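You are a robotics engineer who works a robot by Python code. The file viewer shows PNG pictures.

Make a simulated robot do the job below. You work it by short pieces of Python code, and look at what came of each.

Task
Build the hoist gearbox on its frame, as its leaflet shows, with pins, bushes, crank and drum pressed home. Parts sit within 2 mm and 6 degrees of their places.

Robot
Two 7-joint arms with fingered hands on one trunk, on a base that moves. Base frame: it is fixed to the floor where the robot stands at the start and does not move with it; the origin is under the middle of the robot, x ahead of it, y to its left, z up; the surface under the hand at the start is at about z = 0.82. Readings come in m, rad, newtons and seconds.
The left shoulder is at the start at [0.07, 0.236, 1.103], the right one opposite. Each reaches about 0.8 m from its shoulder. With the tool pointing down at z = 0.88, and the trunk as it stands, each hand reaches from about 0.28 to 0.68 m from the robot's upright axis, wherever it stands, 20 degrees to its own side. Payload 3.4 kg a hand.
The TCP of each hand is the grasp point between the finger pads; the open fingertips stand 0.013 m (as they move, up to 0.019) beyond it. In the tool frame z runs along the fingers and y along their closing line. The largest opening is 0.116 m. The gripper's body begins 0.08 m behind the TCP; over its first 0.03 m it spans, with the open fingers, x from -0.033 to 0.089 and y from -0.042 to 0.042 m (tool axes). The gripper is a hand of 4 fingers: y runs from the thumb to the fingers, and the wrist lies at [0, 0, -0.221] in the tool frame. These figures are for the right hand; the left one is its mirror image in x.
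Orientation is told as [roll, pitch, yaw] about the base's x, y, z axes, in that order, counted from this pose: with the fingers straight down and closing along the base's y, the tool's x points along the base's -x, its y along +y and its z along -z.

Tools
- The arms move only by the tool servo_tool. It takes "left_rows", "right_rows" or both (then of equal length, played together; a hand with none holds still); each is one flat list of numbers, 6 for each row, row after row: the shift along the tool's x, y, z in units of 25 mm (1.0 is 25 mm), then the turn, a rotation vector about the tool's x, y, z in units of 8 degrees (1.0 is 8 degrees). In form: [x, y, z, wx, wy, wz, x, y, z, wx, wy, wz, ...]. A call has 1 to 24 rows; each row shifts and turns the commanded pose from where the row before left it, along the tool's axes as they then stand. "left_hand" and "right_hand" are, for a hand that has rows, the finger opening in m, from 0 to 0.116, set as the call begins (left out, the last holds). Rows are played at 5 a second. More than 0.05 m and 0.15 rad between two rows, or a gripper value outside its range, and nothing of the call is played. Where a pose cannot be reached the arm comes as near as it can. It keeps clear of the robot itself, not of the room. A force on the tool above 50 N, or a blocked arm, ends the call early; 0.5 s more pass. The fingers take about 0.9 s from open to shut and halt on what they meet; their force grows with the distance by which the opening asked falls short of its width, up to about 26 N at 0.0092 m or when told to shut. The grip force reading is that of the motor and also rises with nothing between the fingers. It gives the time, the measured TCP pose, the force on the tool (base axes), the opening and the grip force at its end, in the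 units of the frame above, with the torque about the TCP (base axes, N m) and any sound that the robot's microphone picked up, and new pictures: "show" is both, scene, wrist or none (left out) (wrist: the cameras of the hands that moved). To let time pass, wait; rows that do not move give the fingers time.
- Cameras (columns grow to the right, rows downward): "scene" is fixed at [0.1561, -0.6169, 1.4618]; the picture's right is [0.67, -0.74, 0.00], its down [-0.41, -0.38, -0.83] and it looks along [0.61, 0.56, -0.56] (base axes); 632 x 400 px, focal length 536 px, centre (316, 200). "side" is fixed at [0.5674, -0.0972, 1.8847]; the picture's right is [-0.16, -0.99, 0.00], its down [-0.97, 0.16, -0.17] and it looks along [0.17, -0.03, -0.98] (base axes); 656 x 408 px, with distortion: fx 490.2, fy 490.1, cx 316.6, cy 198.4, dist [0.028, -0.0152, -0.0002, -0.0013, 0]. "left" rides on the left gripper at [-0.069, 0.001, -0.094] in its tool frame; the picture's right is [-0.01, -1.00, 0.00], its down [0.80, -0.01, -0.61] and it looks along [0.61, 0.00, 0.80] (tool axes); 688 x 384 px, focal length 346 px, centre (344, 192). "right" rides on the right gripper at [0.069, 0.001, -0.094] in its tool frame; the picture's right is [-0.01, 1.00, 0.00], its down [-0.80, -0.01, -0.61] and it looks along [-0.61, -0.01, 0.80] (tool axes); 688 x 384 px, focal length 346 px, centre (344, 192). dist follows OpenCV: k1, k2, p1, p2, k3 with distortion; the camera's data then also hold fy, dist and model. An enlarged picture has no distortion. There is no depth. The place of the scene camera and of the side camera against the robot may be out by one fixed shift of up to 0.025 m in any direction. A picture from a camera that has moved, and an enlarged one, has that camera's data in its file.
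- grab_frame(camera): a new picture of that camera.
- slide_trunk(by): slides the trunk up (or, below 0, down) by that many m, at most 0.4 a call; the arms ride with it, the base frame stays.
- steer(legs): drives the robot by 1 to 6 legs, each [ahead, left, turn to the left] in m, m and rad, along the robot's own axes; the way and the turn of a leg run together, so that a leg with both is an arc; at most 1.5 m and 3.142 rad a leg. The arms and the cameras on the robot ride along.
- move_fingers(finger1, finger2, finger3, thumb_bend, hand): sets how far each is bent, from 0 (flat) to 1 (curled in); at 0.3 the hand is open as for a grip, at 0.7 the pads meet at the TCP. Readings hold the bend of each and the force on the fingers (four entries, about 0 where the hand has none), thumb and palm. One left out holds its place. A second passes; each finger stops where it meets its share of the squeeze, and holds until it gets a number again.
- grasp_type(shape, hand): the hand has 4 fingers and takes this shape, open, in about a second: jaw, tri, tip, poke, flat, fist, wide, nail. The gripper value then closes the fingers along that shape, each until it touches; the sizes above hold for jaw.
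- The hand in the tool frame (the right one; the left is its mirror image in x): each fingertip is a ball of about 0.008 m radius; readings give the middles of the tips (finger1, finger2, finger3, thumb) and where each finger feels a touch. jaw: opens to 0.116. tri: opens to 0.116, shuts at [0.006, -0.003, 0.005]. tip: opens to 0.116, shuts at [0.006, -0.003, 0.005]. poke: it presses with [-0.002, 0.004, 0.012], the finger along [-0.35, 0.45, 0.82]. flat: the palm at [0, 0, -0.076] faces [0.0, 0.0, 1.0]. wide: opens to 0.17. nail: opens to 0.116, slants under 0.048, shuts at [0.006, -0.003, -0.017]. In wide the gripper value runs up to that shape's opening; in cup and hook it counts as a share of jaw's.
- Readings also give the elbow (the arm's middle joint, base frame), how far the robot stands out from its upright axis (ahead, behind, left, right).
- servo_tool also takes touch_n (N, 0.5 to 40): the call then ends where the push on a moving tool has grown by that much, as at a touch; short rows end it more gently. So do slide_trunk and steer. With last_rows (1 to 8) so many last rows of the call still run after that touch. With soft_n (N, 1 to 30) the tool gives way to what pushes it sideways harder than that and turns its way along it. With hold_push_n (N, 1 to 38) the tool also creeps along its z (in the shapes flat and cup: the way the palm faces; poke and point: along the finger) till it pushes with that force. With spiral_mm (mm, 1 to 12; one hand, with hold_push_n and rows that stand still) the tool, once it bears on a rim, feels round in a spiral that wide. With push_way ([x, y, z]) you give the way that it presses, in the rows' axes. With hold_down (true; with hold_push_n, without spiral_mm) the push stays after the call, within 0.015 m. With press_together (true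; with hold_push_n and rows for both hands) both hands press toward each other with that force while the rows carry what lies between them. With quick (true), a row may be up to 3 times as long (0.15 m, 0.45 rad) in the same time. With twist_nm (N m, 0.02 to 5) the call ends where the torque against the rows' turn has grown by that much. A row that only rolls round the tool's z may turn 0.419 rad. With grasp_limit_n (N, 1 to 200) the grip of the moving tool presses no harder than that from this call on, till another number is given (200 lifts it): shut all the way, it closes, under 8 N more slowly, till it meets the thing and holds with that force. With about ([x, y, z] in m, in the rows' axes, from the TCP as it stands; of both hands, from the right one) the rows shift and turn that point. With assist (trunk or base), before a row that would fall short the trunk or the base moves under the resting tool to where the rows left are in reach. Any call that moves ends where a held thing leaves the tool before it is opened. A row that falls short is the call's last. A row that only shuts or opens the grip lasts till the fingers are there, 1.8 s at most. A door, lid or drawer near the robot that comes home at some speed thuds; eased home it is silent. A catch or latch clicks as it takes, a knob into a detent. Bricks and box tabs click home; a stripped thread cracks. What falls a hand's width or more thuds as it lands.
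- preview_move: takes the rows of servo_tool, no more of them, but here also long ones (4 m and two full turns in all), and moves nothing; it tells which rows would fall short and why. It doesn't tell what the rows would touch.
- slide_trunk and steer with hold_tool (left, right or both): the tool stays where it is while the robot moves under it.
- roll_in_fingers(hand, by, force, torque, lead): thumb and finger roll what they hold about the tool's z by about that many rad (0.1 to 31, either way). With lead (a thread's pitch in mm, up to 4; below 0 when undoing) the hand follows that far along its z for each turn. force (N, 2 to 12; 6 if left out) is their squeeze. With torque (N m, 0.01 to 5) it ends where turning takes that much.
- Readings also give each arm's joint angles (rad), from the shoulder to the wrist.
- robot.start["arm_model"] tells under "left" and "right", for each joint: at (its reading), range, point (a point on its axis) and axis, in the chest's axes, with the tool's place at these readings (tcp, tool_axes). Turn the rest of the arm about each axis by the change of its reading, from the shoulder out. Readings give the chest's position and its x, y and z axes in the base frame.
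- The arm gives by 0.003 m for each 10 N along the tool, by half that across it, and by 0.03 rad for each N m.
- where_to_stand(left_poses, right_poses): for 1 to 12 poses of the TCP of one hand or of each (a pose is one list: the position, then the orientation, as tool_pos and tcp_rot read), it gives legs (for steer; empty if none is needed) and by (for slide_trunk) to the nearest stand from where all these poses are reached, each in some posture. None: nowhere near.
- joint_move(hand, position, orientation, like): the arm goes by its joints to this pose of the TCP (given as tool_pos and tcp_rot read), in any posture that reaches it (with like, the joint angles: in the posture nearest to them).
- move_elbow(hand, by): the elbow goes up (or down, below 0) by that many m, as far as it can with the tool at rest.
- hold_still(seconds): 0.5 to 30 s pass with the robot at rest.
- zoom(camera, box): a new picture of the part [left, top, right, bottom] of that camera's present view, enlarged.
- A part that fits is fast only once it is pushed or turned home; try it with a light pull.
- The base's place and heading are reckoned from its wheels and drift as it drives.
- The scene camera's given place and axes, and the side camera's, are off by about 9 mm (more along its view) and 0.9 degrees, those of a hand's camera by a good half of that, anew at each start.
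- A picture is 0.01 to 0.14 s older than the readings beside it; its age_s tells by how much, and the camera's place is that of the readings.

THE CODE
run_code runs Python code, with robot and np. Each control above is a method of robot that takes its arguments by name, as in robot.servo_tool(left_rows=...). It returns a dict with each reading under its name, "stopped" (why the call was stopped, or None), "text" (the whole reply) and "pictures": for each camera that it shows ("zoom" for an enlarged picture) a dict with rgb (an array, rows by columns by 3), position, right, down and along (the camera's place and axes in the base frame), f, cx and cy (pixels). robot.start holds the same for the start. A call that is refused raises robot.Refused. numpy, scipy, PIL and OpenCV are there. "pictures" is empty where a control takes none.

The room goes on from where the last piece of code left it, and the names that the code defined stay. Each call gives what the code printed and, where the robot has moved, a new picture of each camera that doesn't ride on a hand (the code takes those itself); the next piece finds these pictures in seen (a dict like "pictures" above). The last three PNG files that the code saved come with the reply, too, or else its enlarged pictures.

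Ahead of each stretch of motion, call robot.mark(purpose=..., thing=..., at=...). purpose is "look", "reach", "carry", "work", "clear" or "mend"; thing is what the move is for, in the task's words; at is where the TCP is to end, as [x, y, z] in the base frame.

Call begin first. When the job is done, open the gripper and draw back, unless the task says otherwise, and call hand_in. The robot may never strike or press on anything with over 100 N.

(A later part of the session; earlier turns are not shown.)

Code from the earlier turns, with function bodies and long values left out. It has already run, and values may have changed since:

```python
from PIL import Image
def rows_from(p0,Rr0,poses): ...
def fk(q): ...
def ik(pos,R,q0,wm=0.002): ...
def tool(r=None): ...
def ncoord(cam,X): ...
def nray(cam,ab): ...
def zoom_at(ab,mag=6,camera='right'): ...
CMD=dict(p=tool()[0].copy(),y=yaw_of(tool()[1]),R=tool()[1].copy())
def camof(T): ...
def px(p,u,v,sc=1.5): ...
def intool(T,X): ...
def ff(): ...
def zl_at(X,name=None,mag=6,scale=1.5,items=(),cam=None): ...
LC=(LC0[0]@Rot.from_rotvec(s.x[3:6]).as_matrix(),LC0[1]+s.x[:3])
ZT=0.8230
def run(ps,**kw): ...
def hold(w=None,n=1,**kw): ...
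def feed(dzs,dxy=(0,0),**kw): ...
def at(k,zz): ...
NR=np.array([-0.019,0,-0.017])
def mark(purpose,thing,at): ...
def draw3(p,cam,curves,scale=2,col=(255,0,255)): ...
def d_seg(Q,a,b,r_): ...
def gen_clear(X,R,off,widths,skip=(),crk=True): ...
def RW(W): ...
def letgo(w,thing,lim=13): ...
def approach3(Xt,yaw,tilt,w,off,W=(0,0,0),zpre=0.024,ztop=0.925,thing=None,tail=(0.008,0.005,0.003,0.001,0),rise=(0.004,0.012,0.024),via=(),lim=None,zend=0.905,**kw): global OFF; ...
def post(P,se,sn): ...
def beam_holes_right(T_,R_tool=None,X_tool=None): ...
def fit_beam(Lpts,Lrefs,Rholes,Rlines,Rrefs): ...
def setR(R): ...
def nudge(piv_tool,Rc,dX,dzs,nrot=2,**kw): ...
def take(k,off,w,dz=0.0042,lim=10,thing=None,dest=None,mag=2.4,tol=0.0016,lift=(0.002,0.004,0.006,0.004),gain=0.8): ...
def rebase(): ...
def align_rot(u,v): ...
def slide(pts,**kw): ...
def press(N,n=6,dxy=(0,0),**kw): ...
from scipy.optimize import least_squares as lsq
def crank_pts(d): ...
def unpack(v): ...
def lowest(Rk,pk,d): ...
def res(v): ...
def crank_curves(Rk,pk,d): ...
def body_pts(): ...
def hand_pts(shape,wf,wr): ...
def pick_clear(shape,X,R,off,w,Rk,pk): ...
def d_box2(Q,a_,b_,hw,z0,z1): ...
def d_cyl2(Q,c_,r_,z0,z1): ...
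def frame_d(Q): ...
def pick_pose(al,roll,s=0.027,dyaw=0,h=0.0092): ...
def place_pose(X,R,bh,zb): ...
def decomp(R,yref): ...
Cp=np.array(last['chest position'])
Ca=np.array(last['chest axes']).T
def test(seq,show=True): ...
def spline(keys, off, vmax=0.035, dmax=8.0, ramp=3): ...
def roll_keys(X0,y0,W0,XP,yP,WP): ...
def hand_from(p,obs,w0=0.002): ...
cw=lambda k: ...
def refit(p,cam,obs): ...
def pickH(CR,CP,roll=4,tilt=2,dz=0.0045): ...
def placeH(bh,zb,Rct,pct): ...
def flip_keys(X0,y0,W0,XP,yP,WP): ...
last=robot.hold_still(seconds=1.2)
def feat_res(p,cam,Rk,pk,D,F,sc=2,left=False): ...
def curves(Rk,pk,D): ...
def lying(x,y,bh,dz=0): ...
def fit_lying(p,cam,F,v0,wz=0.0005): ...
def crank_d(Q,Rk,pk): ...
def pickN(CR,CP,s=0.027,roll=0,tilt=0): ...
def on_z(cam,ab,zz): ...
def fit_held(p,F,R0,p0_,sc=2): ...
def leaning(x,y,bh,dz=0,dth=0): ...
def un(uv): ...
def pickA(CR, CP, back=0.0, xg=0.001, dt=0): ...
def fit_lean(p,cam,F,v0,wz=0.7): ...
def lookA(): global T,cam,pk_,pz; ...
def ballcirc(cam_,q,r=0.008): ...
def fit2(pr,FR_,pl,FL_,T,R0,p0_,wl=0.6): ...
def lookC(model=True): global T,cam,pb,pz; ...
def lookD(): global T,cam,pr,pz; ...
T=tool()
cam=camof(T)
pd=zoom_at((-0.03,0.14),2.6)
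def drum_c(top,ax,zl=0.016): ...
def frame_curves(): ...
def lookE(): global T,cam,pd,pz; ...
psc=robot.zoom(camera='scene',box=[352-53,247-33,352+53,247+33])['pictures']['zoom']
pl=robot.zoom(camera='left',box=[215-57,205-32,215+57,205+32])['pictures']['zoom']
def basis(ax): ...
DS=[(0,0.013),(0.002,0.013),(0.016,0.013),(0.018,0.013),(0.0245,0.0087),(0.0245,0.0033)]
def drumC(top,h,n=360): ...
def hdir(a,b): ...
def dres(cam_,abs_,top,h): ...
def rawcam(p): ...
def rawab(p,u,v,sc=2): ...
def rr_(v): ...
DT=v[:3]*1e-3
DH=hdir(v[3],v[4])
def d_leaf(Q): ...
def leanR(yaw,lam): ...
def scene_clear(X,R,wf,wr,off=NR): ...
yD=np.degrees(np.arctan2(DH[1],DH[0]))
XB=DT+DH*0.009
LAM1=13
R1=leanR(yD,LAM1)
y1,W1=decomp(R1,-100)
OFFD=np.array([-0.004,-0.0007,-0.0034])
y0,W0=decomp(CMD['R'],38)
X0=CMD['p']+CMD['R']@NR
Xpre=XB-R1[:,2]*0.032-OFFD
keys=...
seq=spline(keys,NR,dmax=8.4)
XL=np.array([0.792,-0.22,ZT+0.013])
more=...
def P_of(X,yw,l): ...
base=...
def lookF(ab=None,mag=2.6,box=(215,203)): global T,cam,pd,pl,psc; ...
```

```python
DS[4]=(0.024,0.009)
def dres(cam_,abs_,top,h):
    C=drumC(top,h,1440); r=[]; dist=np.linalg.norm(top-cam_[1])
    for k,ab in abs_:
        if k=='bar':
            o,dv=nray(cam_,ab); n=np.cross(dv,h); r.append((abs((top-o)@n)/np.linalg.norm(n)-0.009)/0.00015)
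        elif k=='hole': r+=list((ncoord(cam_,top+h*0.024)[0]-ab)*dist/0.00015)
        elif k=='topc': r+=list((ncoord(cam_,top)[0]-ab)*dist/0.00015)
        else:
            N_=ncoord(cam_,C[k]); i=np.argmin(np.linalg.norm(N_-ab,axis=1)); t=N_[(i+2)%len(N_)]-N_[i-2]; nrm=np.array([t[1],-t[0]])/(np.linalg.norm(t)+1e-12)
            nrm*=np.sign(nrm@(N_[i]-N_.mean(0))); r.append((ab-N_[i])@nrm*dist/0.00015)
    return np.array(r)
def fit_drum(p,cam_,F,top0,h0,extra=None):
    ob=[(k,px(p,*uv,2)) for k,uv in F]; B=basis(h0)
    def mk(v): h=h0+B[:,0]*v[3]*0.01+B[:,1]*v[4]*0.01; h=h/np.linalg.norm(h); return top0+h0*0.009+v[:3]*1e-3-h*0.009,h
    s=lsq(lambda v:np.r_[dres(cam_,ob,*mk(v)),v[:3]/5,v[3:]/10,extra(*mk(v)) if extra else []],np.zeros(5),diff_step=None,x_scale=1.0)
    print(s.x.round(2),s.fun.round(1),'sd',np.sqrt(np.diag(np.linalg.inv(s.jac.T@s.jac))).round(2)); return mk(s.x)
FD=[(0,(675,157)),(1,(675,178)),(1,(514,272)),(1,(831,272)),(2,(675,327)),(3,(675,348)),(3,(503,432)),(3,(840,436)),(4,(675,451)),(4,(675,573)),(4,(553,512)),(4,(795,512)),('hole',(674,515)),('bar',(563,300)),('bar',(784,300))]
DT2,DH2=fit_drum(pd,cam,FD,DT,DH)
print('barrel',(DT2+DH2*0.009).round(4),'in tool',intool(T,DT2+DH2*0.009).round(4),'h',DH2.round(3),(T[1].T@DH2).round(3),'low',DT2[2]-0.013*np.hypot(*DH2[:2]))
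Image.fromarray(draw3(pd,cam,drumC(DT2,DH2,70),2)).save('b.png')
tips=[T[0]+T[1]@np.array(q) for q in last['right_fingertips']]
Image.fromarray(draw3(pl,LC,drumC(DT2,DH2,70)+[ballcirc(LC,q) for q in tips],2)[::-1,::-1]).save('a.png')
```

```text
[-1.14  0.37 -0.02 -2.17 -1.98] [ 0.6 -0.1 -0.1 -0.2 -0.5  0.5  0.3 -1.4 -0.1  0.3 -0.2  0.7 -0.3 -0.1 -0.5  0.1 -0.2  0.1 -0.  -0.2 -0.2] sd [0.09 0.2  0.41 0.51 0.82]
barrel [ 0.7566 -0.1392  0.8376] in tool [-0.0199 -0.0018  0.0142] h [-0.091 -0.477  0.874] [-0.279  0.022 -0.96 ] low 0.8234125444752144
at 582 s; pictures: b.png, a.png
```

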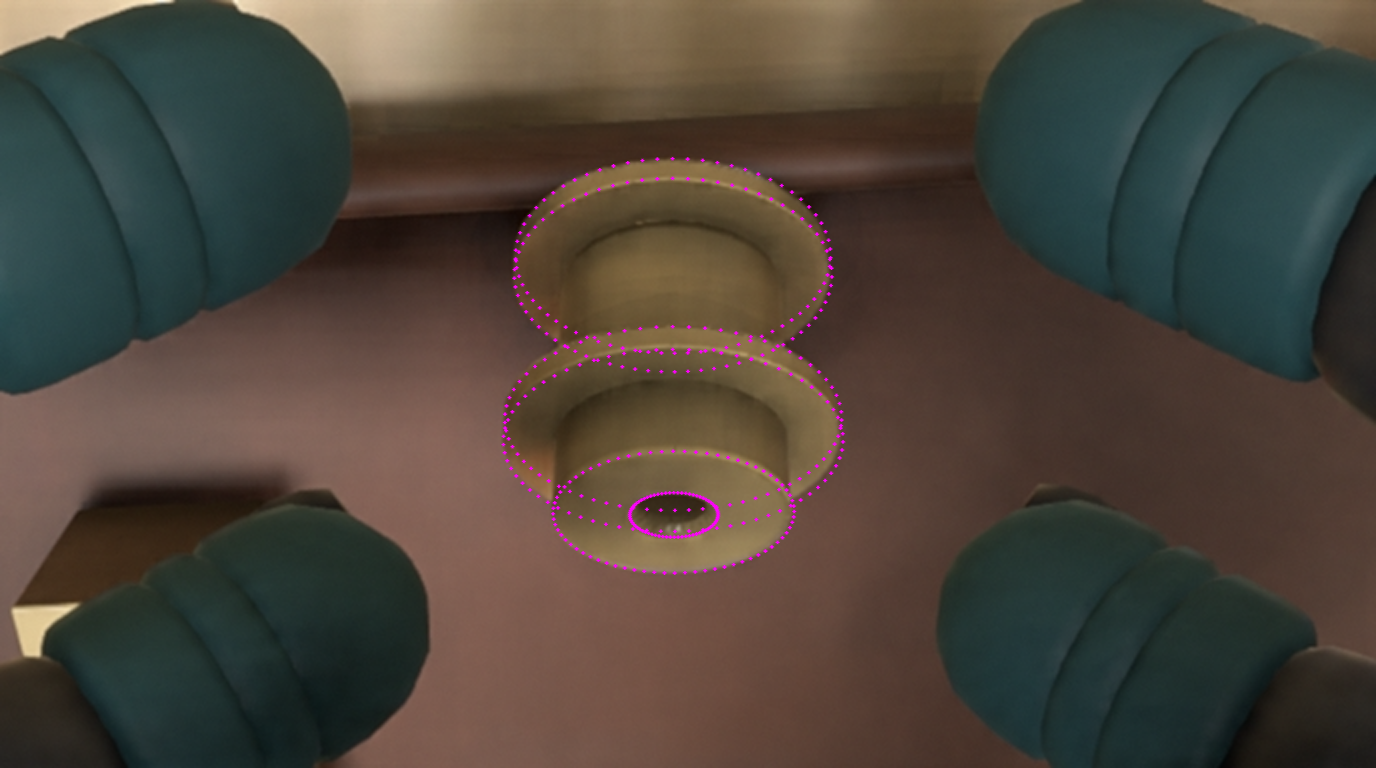

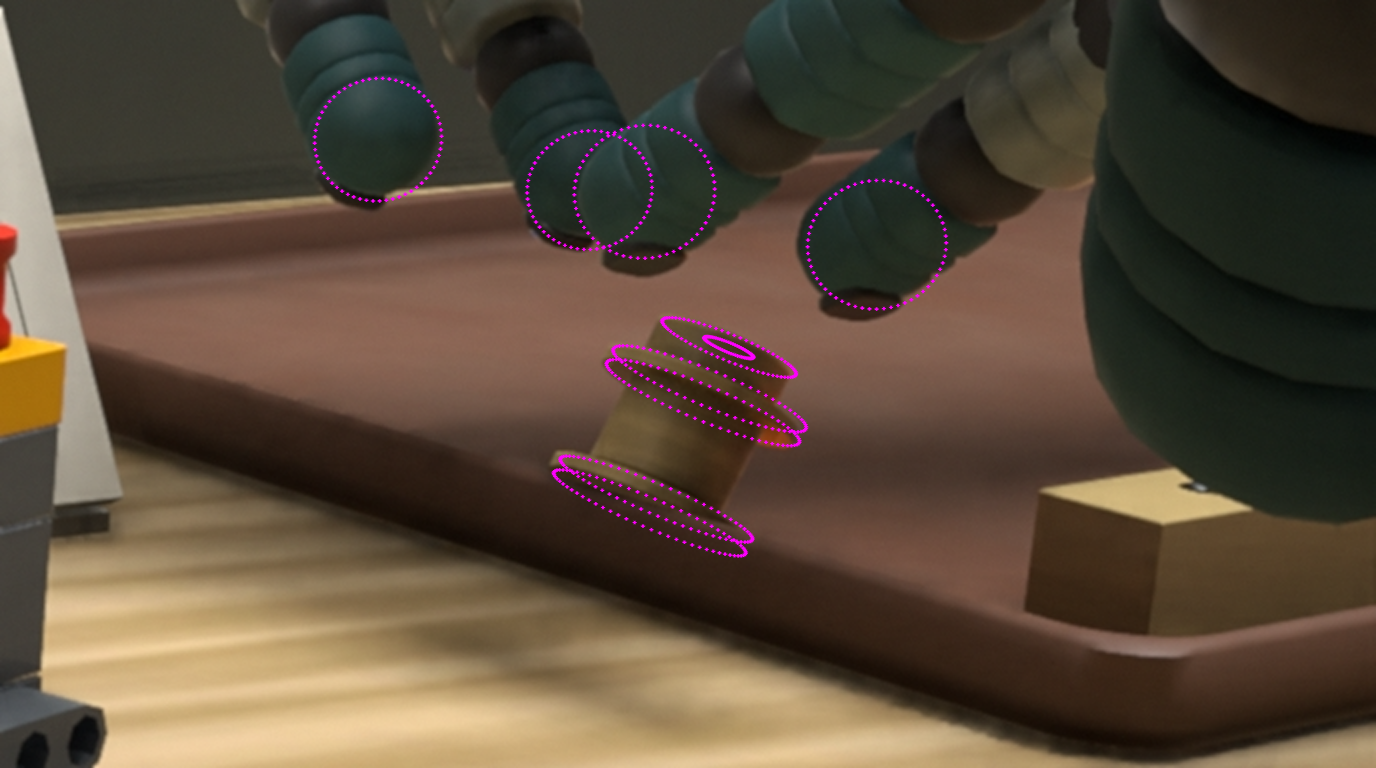

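```python
DT,DH=DT2,DH2
def go_in(dtool,fr=(0.12,0.32,0.55,0.75,0.89,0.97,1.0),**kw):
    d=np.array(dtool); p0=CMD['p'].copy(); R=CMD['R']
    return run([(p0+R@np.array([d[0]*min(1,(i+1)/3),d[1]*min(1,(i+1)/3),d[2]*f_]),R,CMD['y'],0) for i,f_ in enumerate(fr)],**kw)
GB=np.array([-0.019,0.0,-0.0175])
mark('reach','drum',DT+DH*0.009-T[1]@GB)
go_in(intool(T,DT+DH*0.009)-GB,touch_n=4); print(last['stopped'])
lookF()
```

```text
clock: 584.4 ; tool_pos: [0.7608, -0.1185, 0.825] ; tcp_rot: [-0.004, 0.224, -1.814] ; force: [0.3, 0.5, -0.9] ; moment: [0.01, 0.0, 0.02] ; width: 0.0336 ; grasp_force: 0.1 ; finger forces: [0.1, 0.1, 0.0, 0.1, 0.0, 0.0] ; fingertips: [[0.0188, 0.0249, -0.0171], [-0.019, 0.0246, -0.0163], [-0.0191, -0.0251, -0.0171], [0.0195, -0.0237, -0.0176]] ; joint angles: [1.491, 1.665, -1.686, 2.005, 1.56, -1.175, 1.276] ; right joints allow a turn about the tool's z of: [1.745, -4.189]
meas-cmd [-4.3 -0.8 -3.8] [-2.  4. -2.]
None
barrel in tool [-0.0178  0.0009 -0.017 ] h [-0.279  0.023 -0.96 ]
at 584 s; pictures: scene, side, b.png, a.png
```

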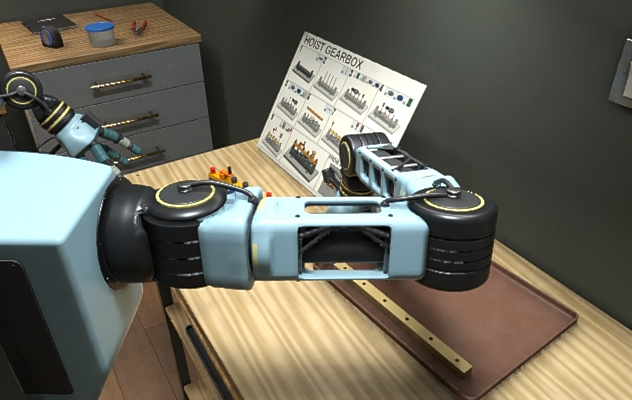

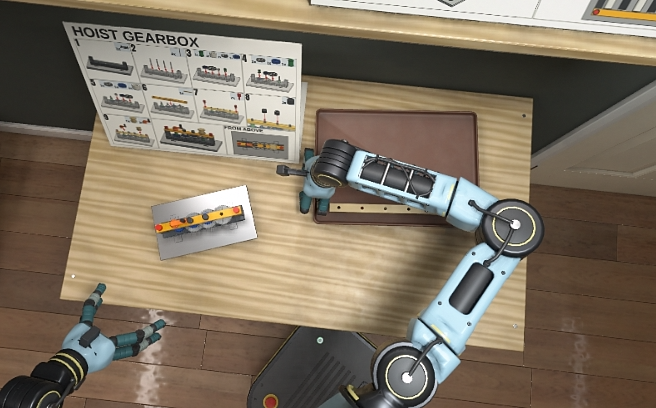

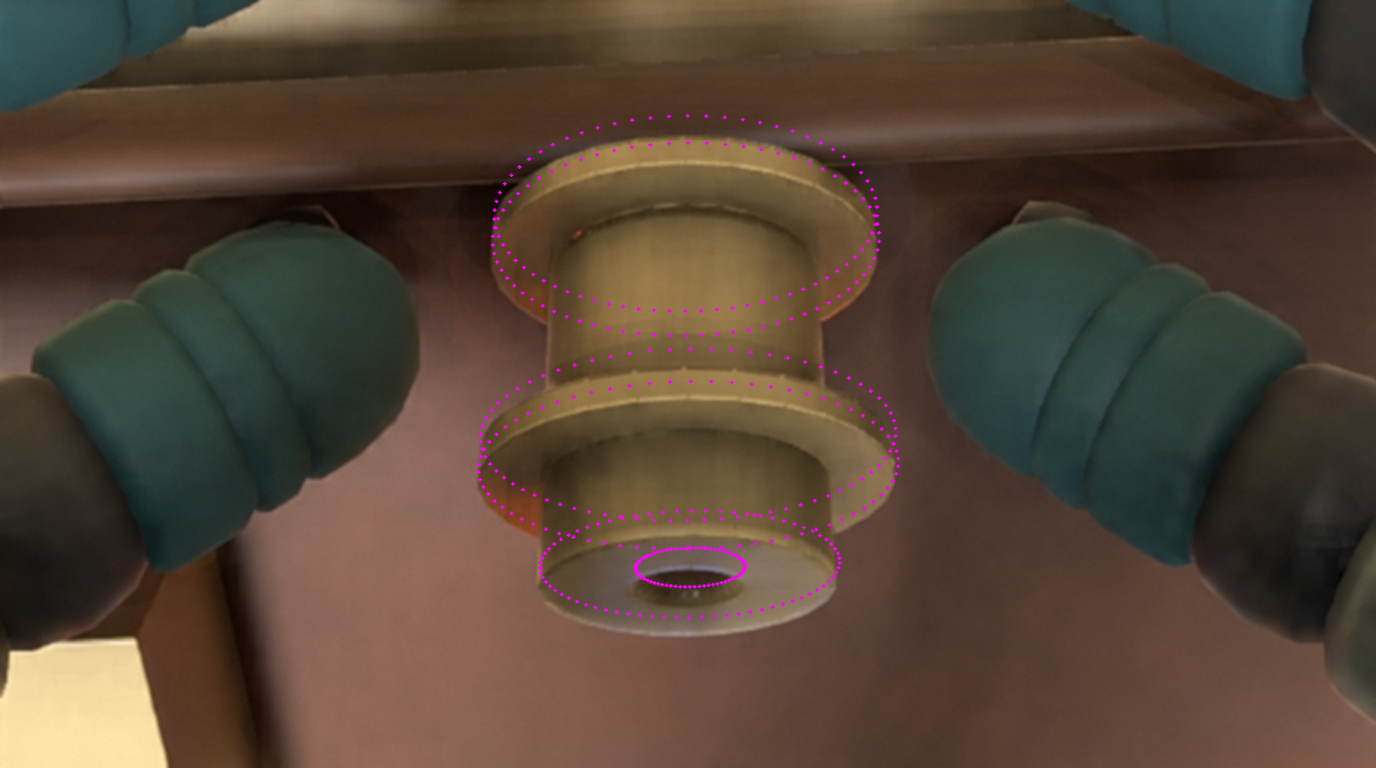

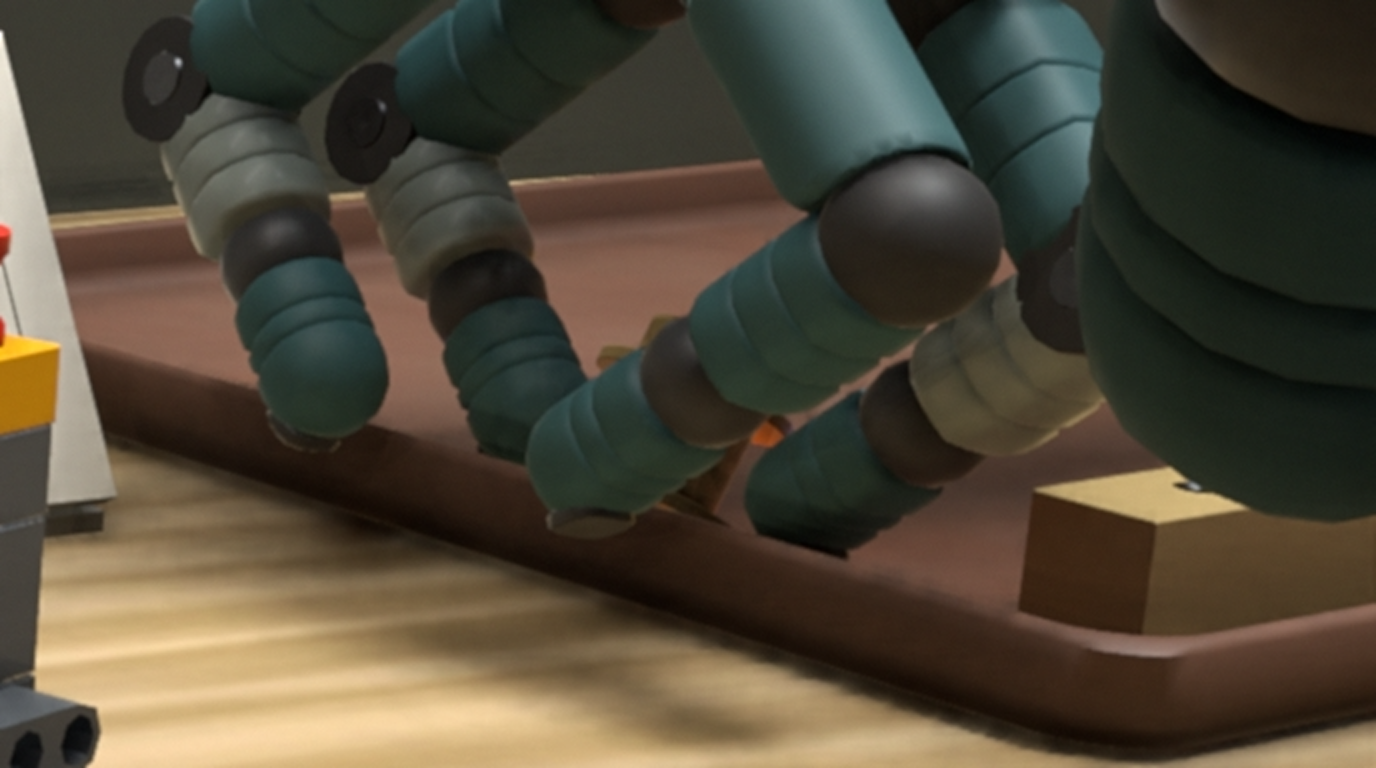

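```python
FD=[(0,(685,136)),(1,(685,162)),(1,(492,258)),(1,(877,255)),(2,(686,369)),(3,(686,399)),(3,(478,482)),(3,(897,478)),(4,(688,530)),(4,(688,636)),(4,(540,585)),(4,(837,582)),('hole',(688,585)),('bar',(548,345)),('bar',(823,345))]
DT2,DH2=fit_drum(pd,cam,FD,DT,DH)
bt=intool(T,DT2+DH2*0.009); print('barrel in tool',bt.round(4),'h',(T[1].T@DH2).round(3))
mid=(np.array(last['right_fingertips'][1])+np.array(last['right_fingertips'][2]))/2
d=bt-np.array([-0.019,mid[1],-0.0175]); print(d*1e3)
if np.linalg.norm(d)<0.002:
    DT,DH=DT2,DH2
    run([(CMD['p']+CMD['R']@d*0.8,CMD['R'],CMD['y'],0)]*5,hand=0.0,grasp_limit_n=7)
    lookF()
```

```text
[-0.44 -1.36  0.08  0.03 -0.85] [-0.3  0.1  0.   0.1 -0.4  0.6  0.1  0.5 -0.3  0.2 -0.4 -0.2  0.4  0.5  0.3 -0.  -0.1 -0.3  0.   0.  -0.1] sd [0.09 0.23 0.29 0.54 0.75]
barrel in tool [-0.0192  0.0008 -0.0174] h [-0.271  0.024 -0.962]
[-0.16146838  1.01055167  0.134216  ]
clock: 586.8 ; tool_pos: [0.7619, -0.1194, 0.8263] ; tcp_rot: [-0.004, 0.224, -1.814] ; force: [0.3, -1.0, 0.8] ; mean force: [-0.15, -0.67, 0.78] ; moment: [0.02, 0.02, 0.04] ; width: 0.0034 ; grasp_force: 6.8 ; finger forces: [0.1, 6.3, 6.5, 0.0, 0.0, 0.0] ; fingertips: [[0.019, 0.006, -0.0173], [-0.0185, 0.0159, -0.0185], [-0.0193, -0.0145, -0.0177], [0.0184, -0.0041, -0.0181]] ; touch: [-, [-0.0181, 0.013, -0.0125], [-0.0169, -0.0115, -0.0135], -] ; joint angles: [1.491, 1.663, -1.684, 2.0, 1.564, -1.176, 1.272] ; right joints allow a turn about the tool's z of: [1.745, -4.189]
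meas-cmd [-3.9 -1.4 -2.3] [-2.  4. -2.]
barrel in tool [-0.0189 -0.0005 -0.016 ] h [-0.271  0.024 -0.962]
at 587 s; pictures: scene, side, b.png, a.png
```

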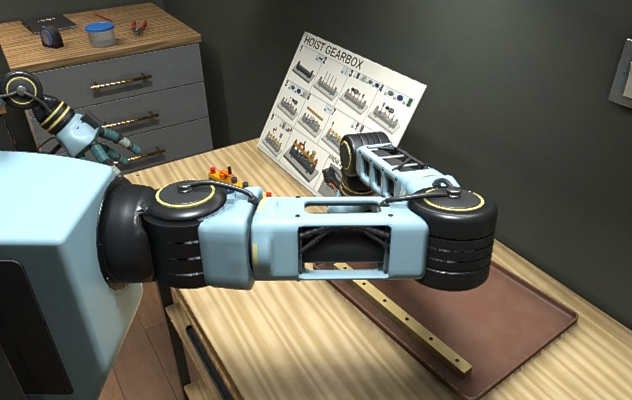

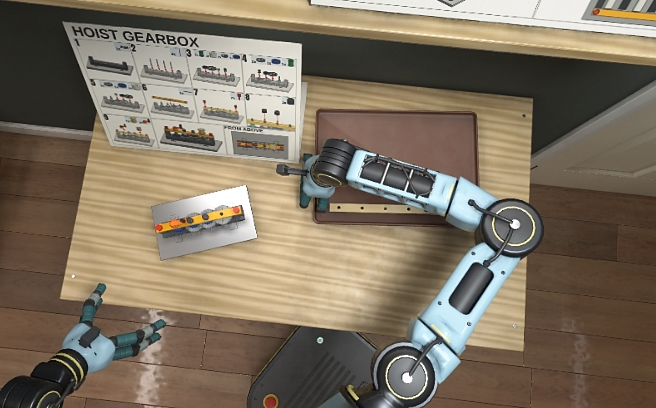

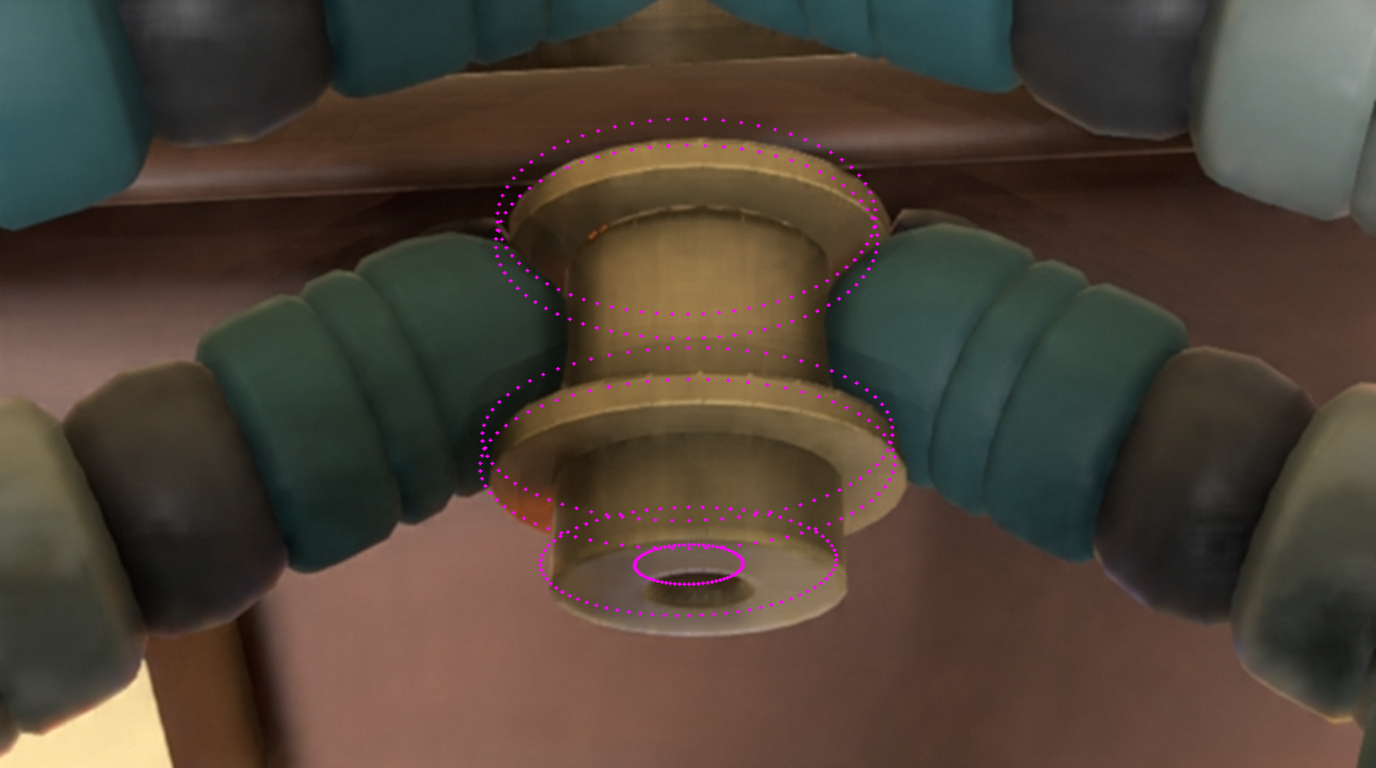

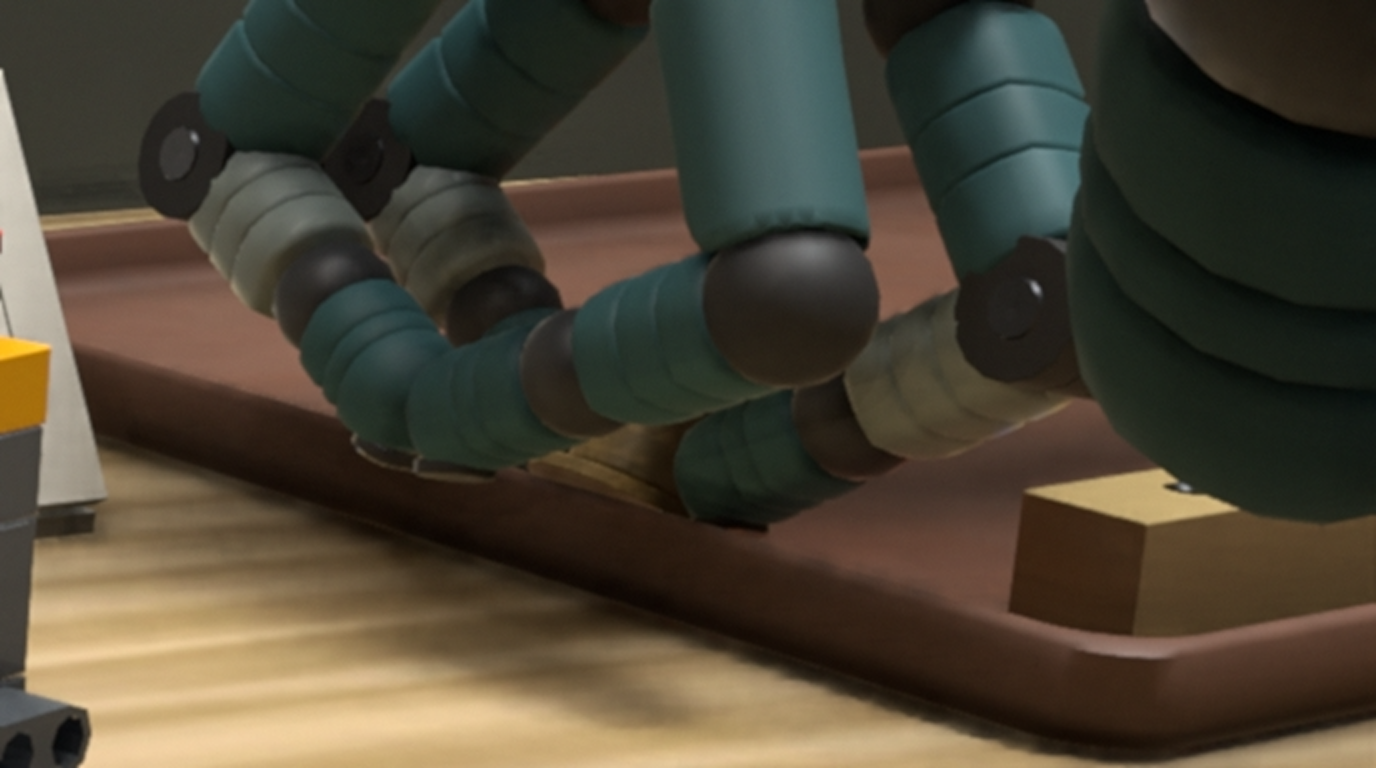

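```python
hT=np.array([-0.265,0.022,-0.964]); hT/=np.linalg.norm(hT); LAM2=90-np.degrees(np.arcsin(-hT[0])); print(LAM2)
R2=leanR(yD,LAM2); y2,W2=decomp(R2,-100); y0,W0=decomp(CMD['R'],-100); X0=CMD['p']+CMD['R']@NR
Xe=XL+[0,0,0.007]-OFFD
keys=[(X0,y0,W0),(X0+[0.001,-0.005,0.016],y0,W0*0.93+W2*0.07),((X0+Xe)/2+[0,0,0.026],y0,W0*0.5+W2*0.5),(Xe+[0,0,0.009],y2,W0*0.05+W2*0.95),(Xe,y2,W2)]
seq=spline(keys,NR,dmax=7.0); print(len(seq))
for q,R,y,_ in seq: print((q+R@NR+OFFD).round(3),(R@hT).round(2),scene_clear(q+R@NR+OFFD,R,0.0,0.015))
t_=robot.preview_move(right_rows=rows_from(CMD['p'],CMD['R'],[(q,R) for q,R,_,_ in seq]))['text'].split('\n')[0]; print(t_)
if 'every row' in t_:
    mark('carry','drum',XL-R2@NR)
    run(seq); CMD['y'],CMD['W']=decomp(CMD['R'],-100); print(last['stopped'],last['right_elbow'])
    T=tool(); DH=T[1]@hT; DT=T[0]+T[1]@np.array([-0.019,0.0007,-0.0172])-DH*0.009
    lookF()
```

```text
74.63308656791638
12
[ 0.757 -0.143  0.847] [-0.1  -0.5   0.86] {'floor': 14.5, 'rack': 18.7, 'leaf': 21.2, 'rim': 5.9, 'frame': 103.1}
[ 0.758 -0.148  0.856] [-0.11 -0.56  0.82] {'floor': 22.9, 'rack': 23.6, 'leaf': 28.5, 'rim': 15.9, 'frame': 120.1}
[ 0.762 -0.156  0.861] [-0.14 -0.65  0.75] {'floor': 27.8, 'rack': 27.5, 'leaf': 37.1, 'rim': 24.5, 'frame': 143.1}
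[ 0.766 -0.165  0.864] [-0.15 -0.72  0.67] {'floor': 31.0, 'rack': 31.3, 'leaf': 46.2, 'rim': 32.0, 'frame': 157.1}
[ 0.771 -0.173  0.866] [-0.17 -0.79  0.58] {'floor': 32.9, 'rack': 33.9, 'leaf': 56.4, 'rim': 39.0, 'frame': 171.1}
[ 0.775 -0.182  0.866] [-0.19 -0.85  0.49] {'floor': 33.5, 'rack': 34.5, 'leaf': 67.1, 'rim': 45.6, 'frame': 184.4}
[ 0.78  -0.194  0.865] [-0.2  -0.9   0.39] {'floor': 32.8, 'rack': 32.8, 'leaf': 75.3, 'rim': 53.6, 'frame': 199.3}
[ 0.786 -0.205  0.863] [-0.21 -0.94  0.28] {'floor': 30.6, 'rack': 31.1, 'leaf': 84.7, 'rim': 61.1, 'frame': 215.2}
[ 0.79  -0.215  0.858] [-0.21 -0.96  0.17] {'floor': 26.9, 'rack': 29.2, 'leaf': 93.8, 'rim': 60.4, 'frame': 229.1}
[ 0.792 -0.22   0.854] [-0.22 -0.97  0.08] {'floor': 22.5, 'rack': 26.6, 'leaf': 99.2, 'rim': 55.1, 'frame': 235.4}
[ 0.792 -0.22   0.849] [-0.22 -0.98  0.03] {'floor': 17.2, 'rack': 22.9, 'leaf': 101.1, 'rim': 52.4, 'frame': 236.8}
[ 0.792 -0.22   0.843] [-0.22 -0.98 -0.  ] {'floor': 11.6, 'rack': 20.2, 'leaf': 101.6, 'rim': 50.0, 'frame': 236.8}
every row is in reach
clock: 589.6 ; tool_pos: [0.7959, -0.1983, 0.8563] ; tcp_rot: [-0.017, 1.302, -1.827] ; force: [0.1, -0.5, 0.2] ; moment: [-0.02, -0.01, -0.01] ; width: 0.0032 ; grasp_force: 6.4 ; finger forces: [0.1, 4.2, 4.4, 0.0, 0.0, 0.0] ; fingertips: [[0.019, 0.006, -0.0173], [-0.0189, 0.0143, -0.0183], [-0.0186, -0.013, -0.0188], [0.0184, -0.0041, -0.0181]] ; touch: [-, [-0.0181, 0.0112, -0.0169], [-0.0176, -0.0123, -0.016], -] ; joint angles: [2.211, 2.262, -2.339, 1.592, 2.546, -1.059, -0.103] ; right joints allow a turn about the tool's z of: [3.316, -3.142]
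meas-cmd [-5.2  0.2 -3.9] [1. 5. 0.]
None [0.4516, -0.4483, 0.9931]
barrel in tool [-0.019   0.0007 -0.0172] h [-0.265  0.022 -0.964]
at 590 s; pictures: scene, side, b.png, a.png
```

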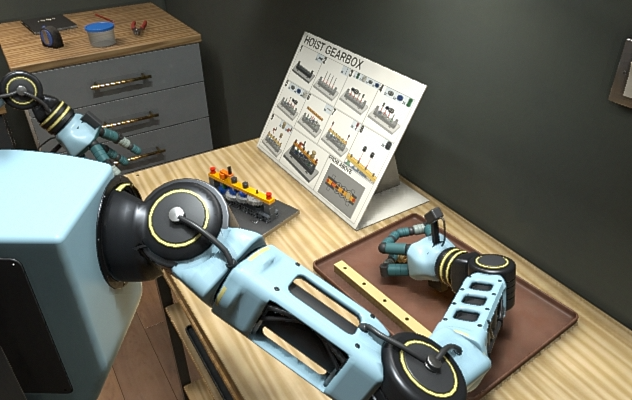

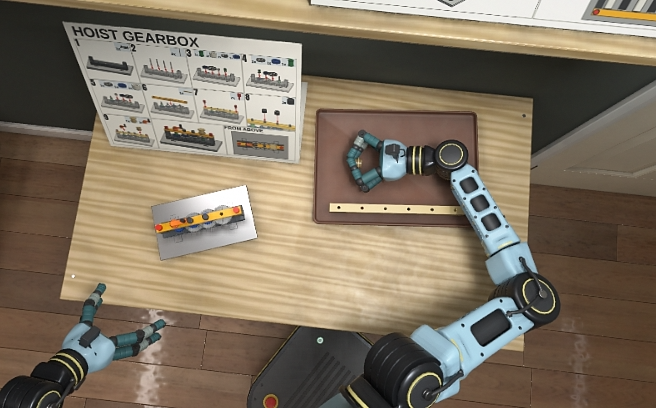

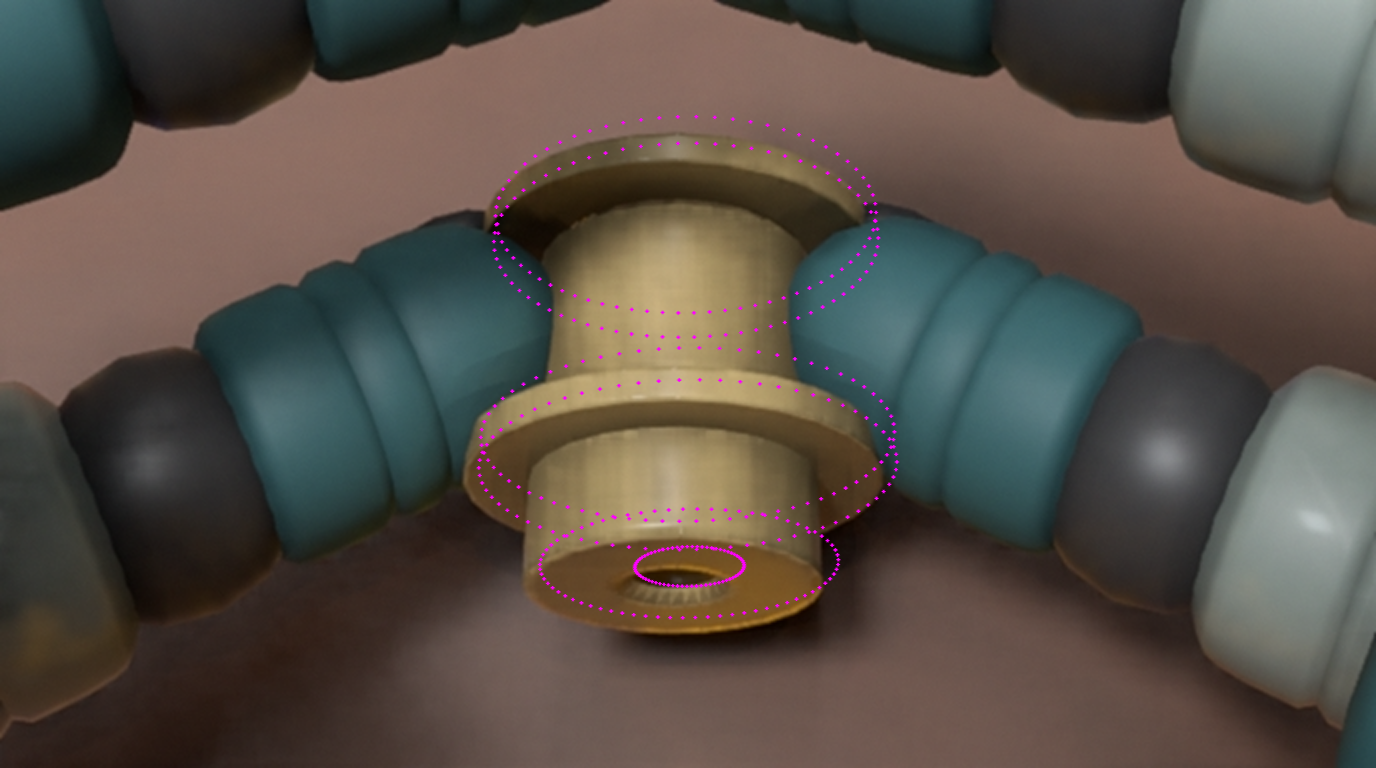

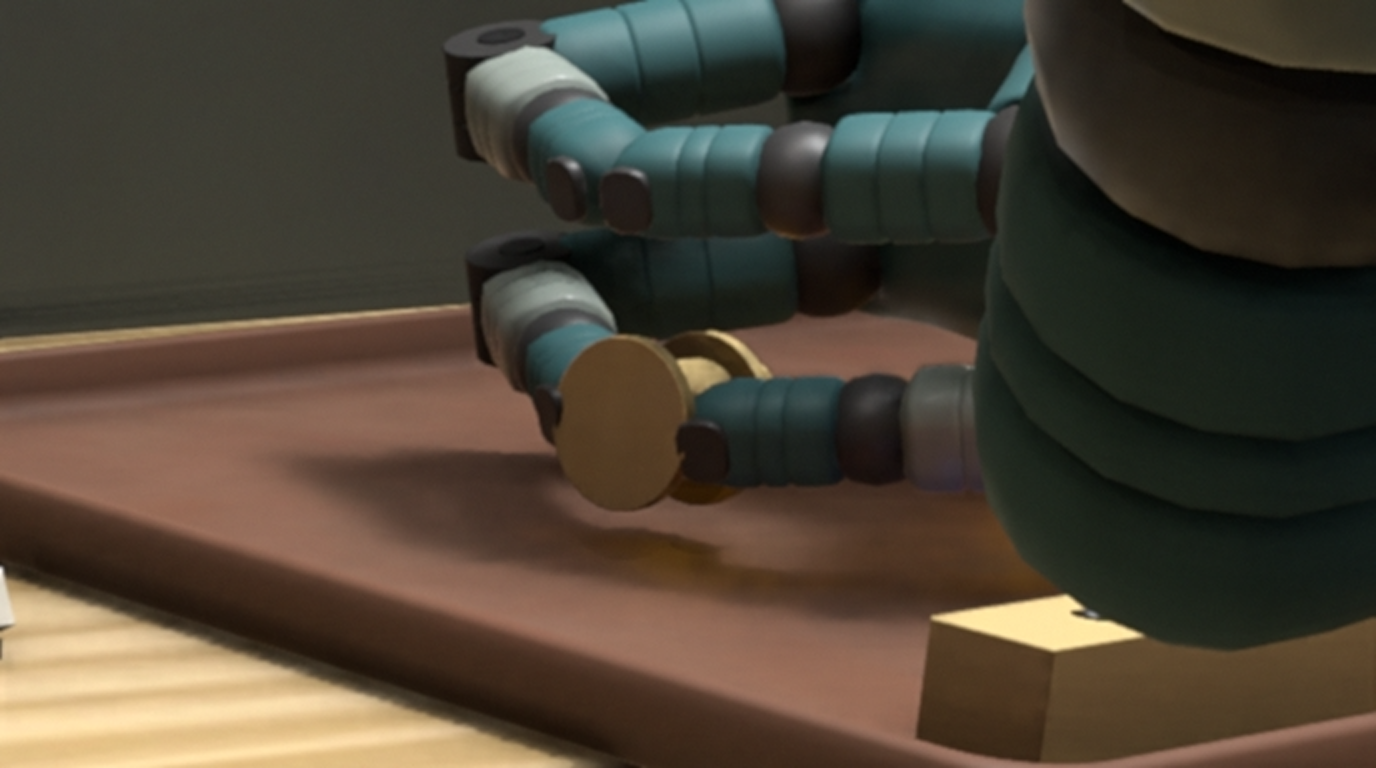

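```python
feed([0.002,0.002,0.001,0.001,0.0008,0.0008],touch_n=2.5); print(last['stopped'])
T=tool(); print('pinch height over floor',(T[0]+T[1]@NR)[2]-ZT)
DH=T[1]@hT; DT=T[0]+T[1]@np.array([-0.0197,0.0,-0.018])-DH*0.009
lookF()
```

```text
clock: 591.6 ; tool_pos: [0.7974, -0.1991, 0.8496] ; tcp_rot: [-0.017, 1.298, -1.831] ; force: [-0.1, -0.1, 0.8] ; moment: [-0.02, -0.04, 0.04] ; width: 0.0033 ; grasp_force: 6.7 ; finger forces: [0.1, 6.3, 6.8, 0.0, 0.0, 0.1] ; fingertips: [[0.019, 0.006, -0.0173], [-0.0196, 0.0134, -0.0187], [-0.0186, -0.013, -0.0188], [0.0184, -0.0041, -0.0181]] ; touch: [-, [-0.0193, 0.0103, -0.014], [-0.0188, -0.0113, -0.0142], -] ; joint angles: [2.225, 2.262, -2.361, 1.574, 2.548, -1.059, -0.119] ; right joints allow a turn about the tool's z of: [3.316, -3.142] ; stopped in row 6 (right hand): the force on the tool changed by as much as was asked; the commanded pose now lies on the row's line, as far along as the tool got
meas-cmd [-3.7 -0.6 -3. ] [-3.  6. -4.]
stopped in row 6 (right hand): the force on the tool changed by as much as was asked; the commanded pose now lies on the row's line, as far along as the tool got
pinch height over floor 0.012882166161530484
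barrel in tool [-0.0197  0.     -0.018 ] h [-0.265  0.022 -0.964]
at 592 s; pictures: scene, side, b.png, a.png
```

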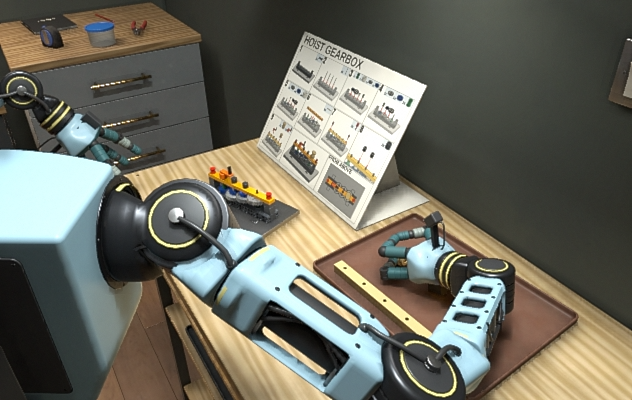

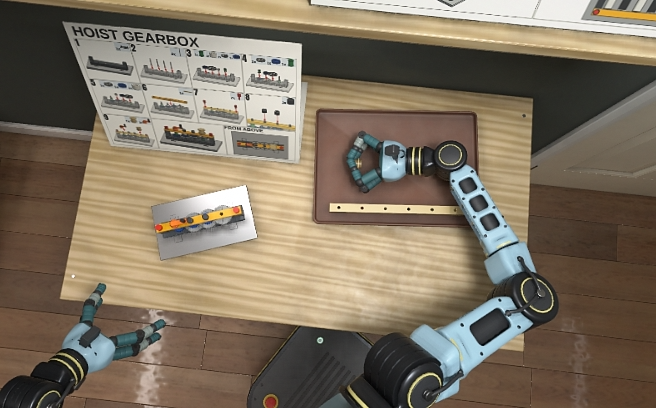

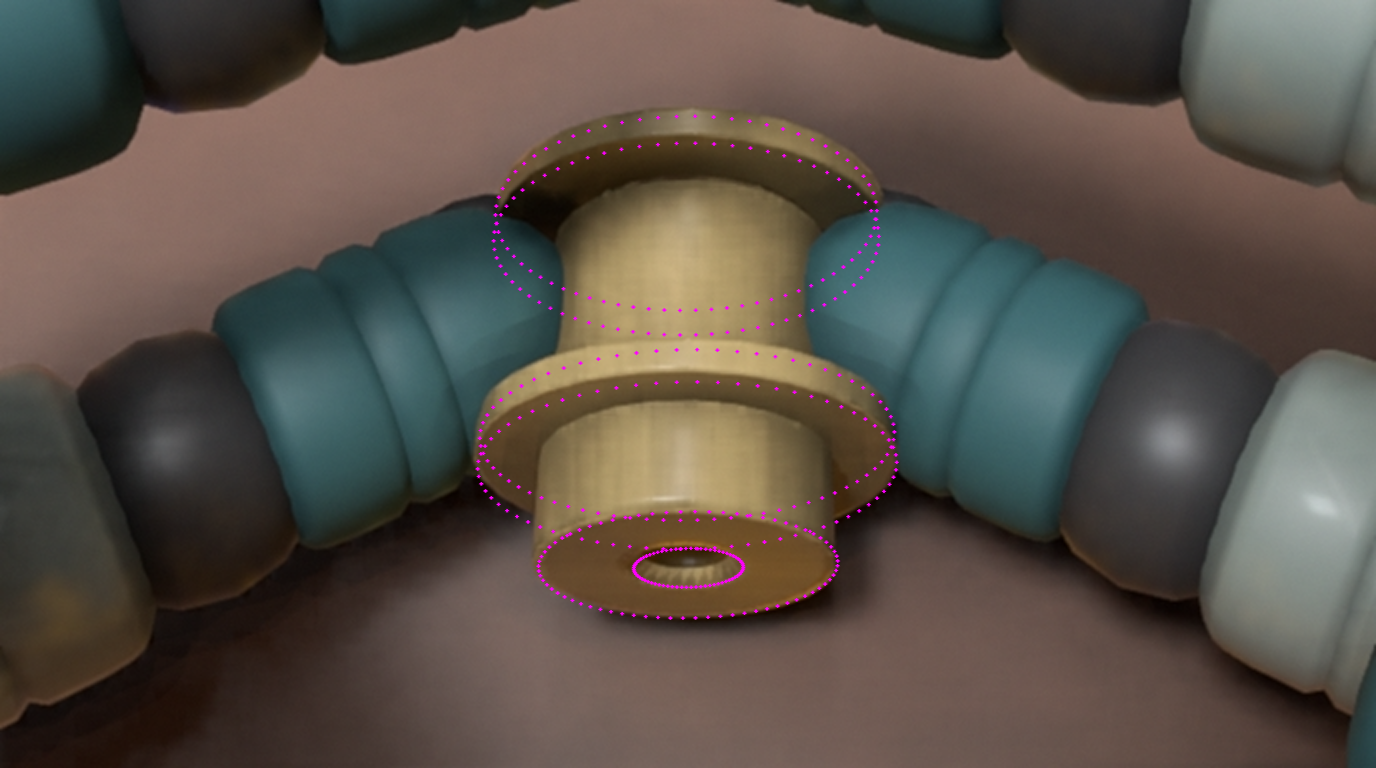

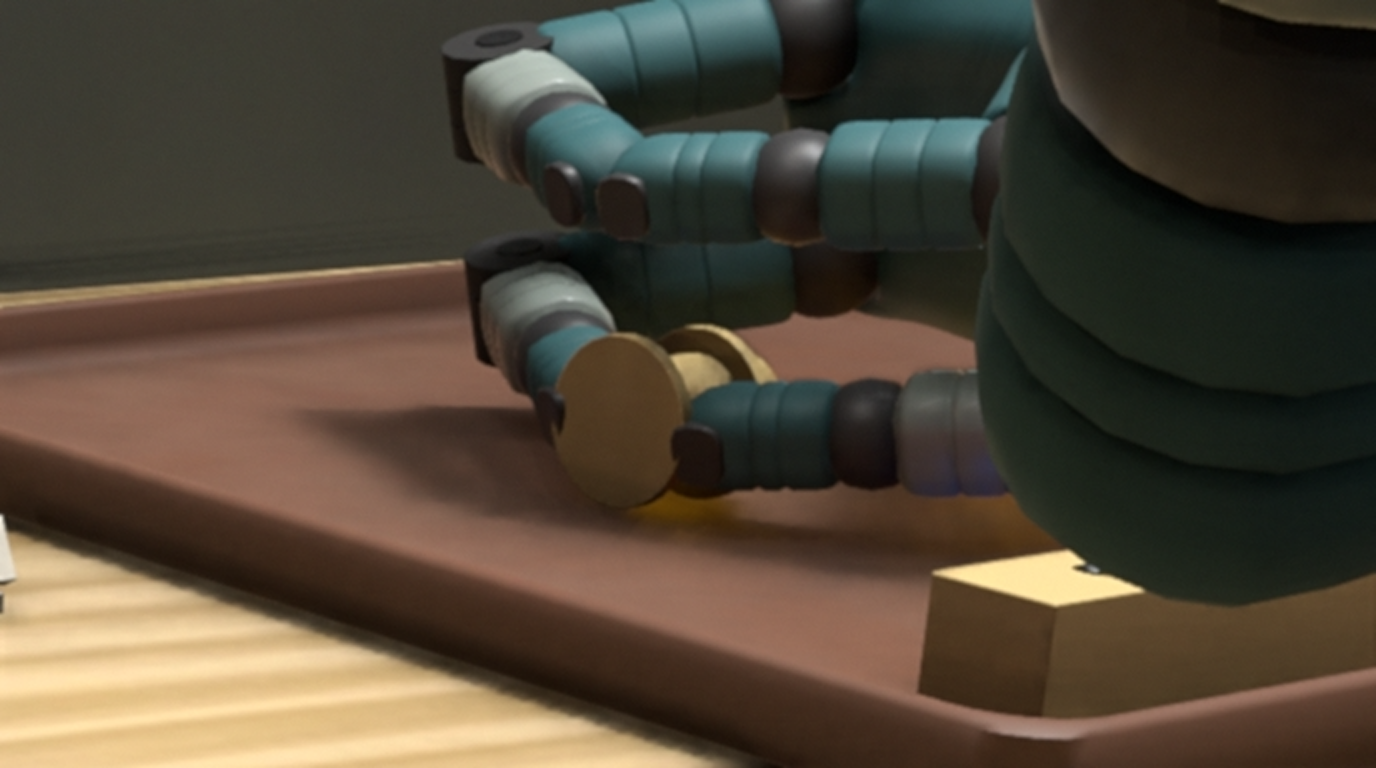

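```python
mark('clear','drum',tool()[0])
hold(0.034,n=3); print(ff())
lookF()
```

```text
clock: 593.0 ; tool_pos: [0.7973, -0.1991, 0.8496] ; tcp_rot: [-0.017, 1.3, -1.831] ; force: [0.8, -1.1, 0.5] ; mean force: [0.27, 0.0, 0.13] ; moment: [0.0, 0.0, 0.01] ; width: 0.0344 ; grasp_force: 0.1 ; finger forces: [0.0, 0.0, 0.0, 0.1, 0.0, 0.1] ; fingertips: [[0.0191, 0.025, -0.0164], [-0.0188, 0.0248, -0.0168], [-0.0188, -0.0247, -0.0165], [0.0188, -0.0246, -0.0172]] ; joint angles: [2.225, 2.262, -2.361, 1.574, 2.548, -1.059, -0.119] ; right joints allow a turn about the tool's z of: [3.316, -3.142]
meas-cmd [-3.8 -0.6 -3. ] [-1.  5. -4.]
[0.0, 0.0, 0.0, 0.1, 0.0, 0.1]
barrel in tool [-0.0197  0.0001 -0.018 ] h [-0.263  0.022 -0.965]
at 593 s; pictures: scene, side, b.png, a.png
```

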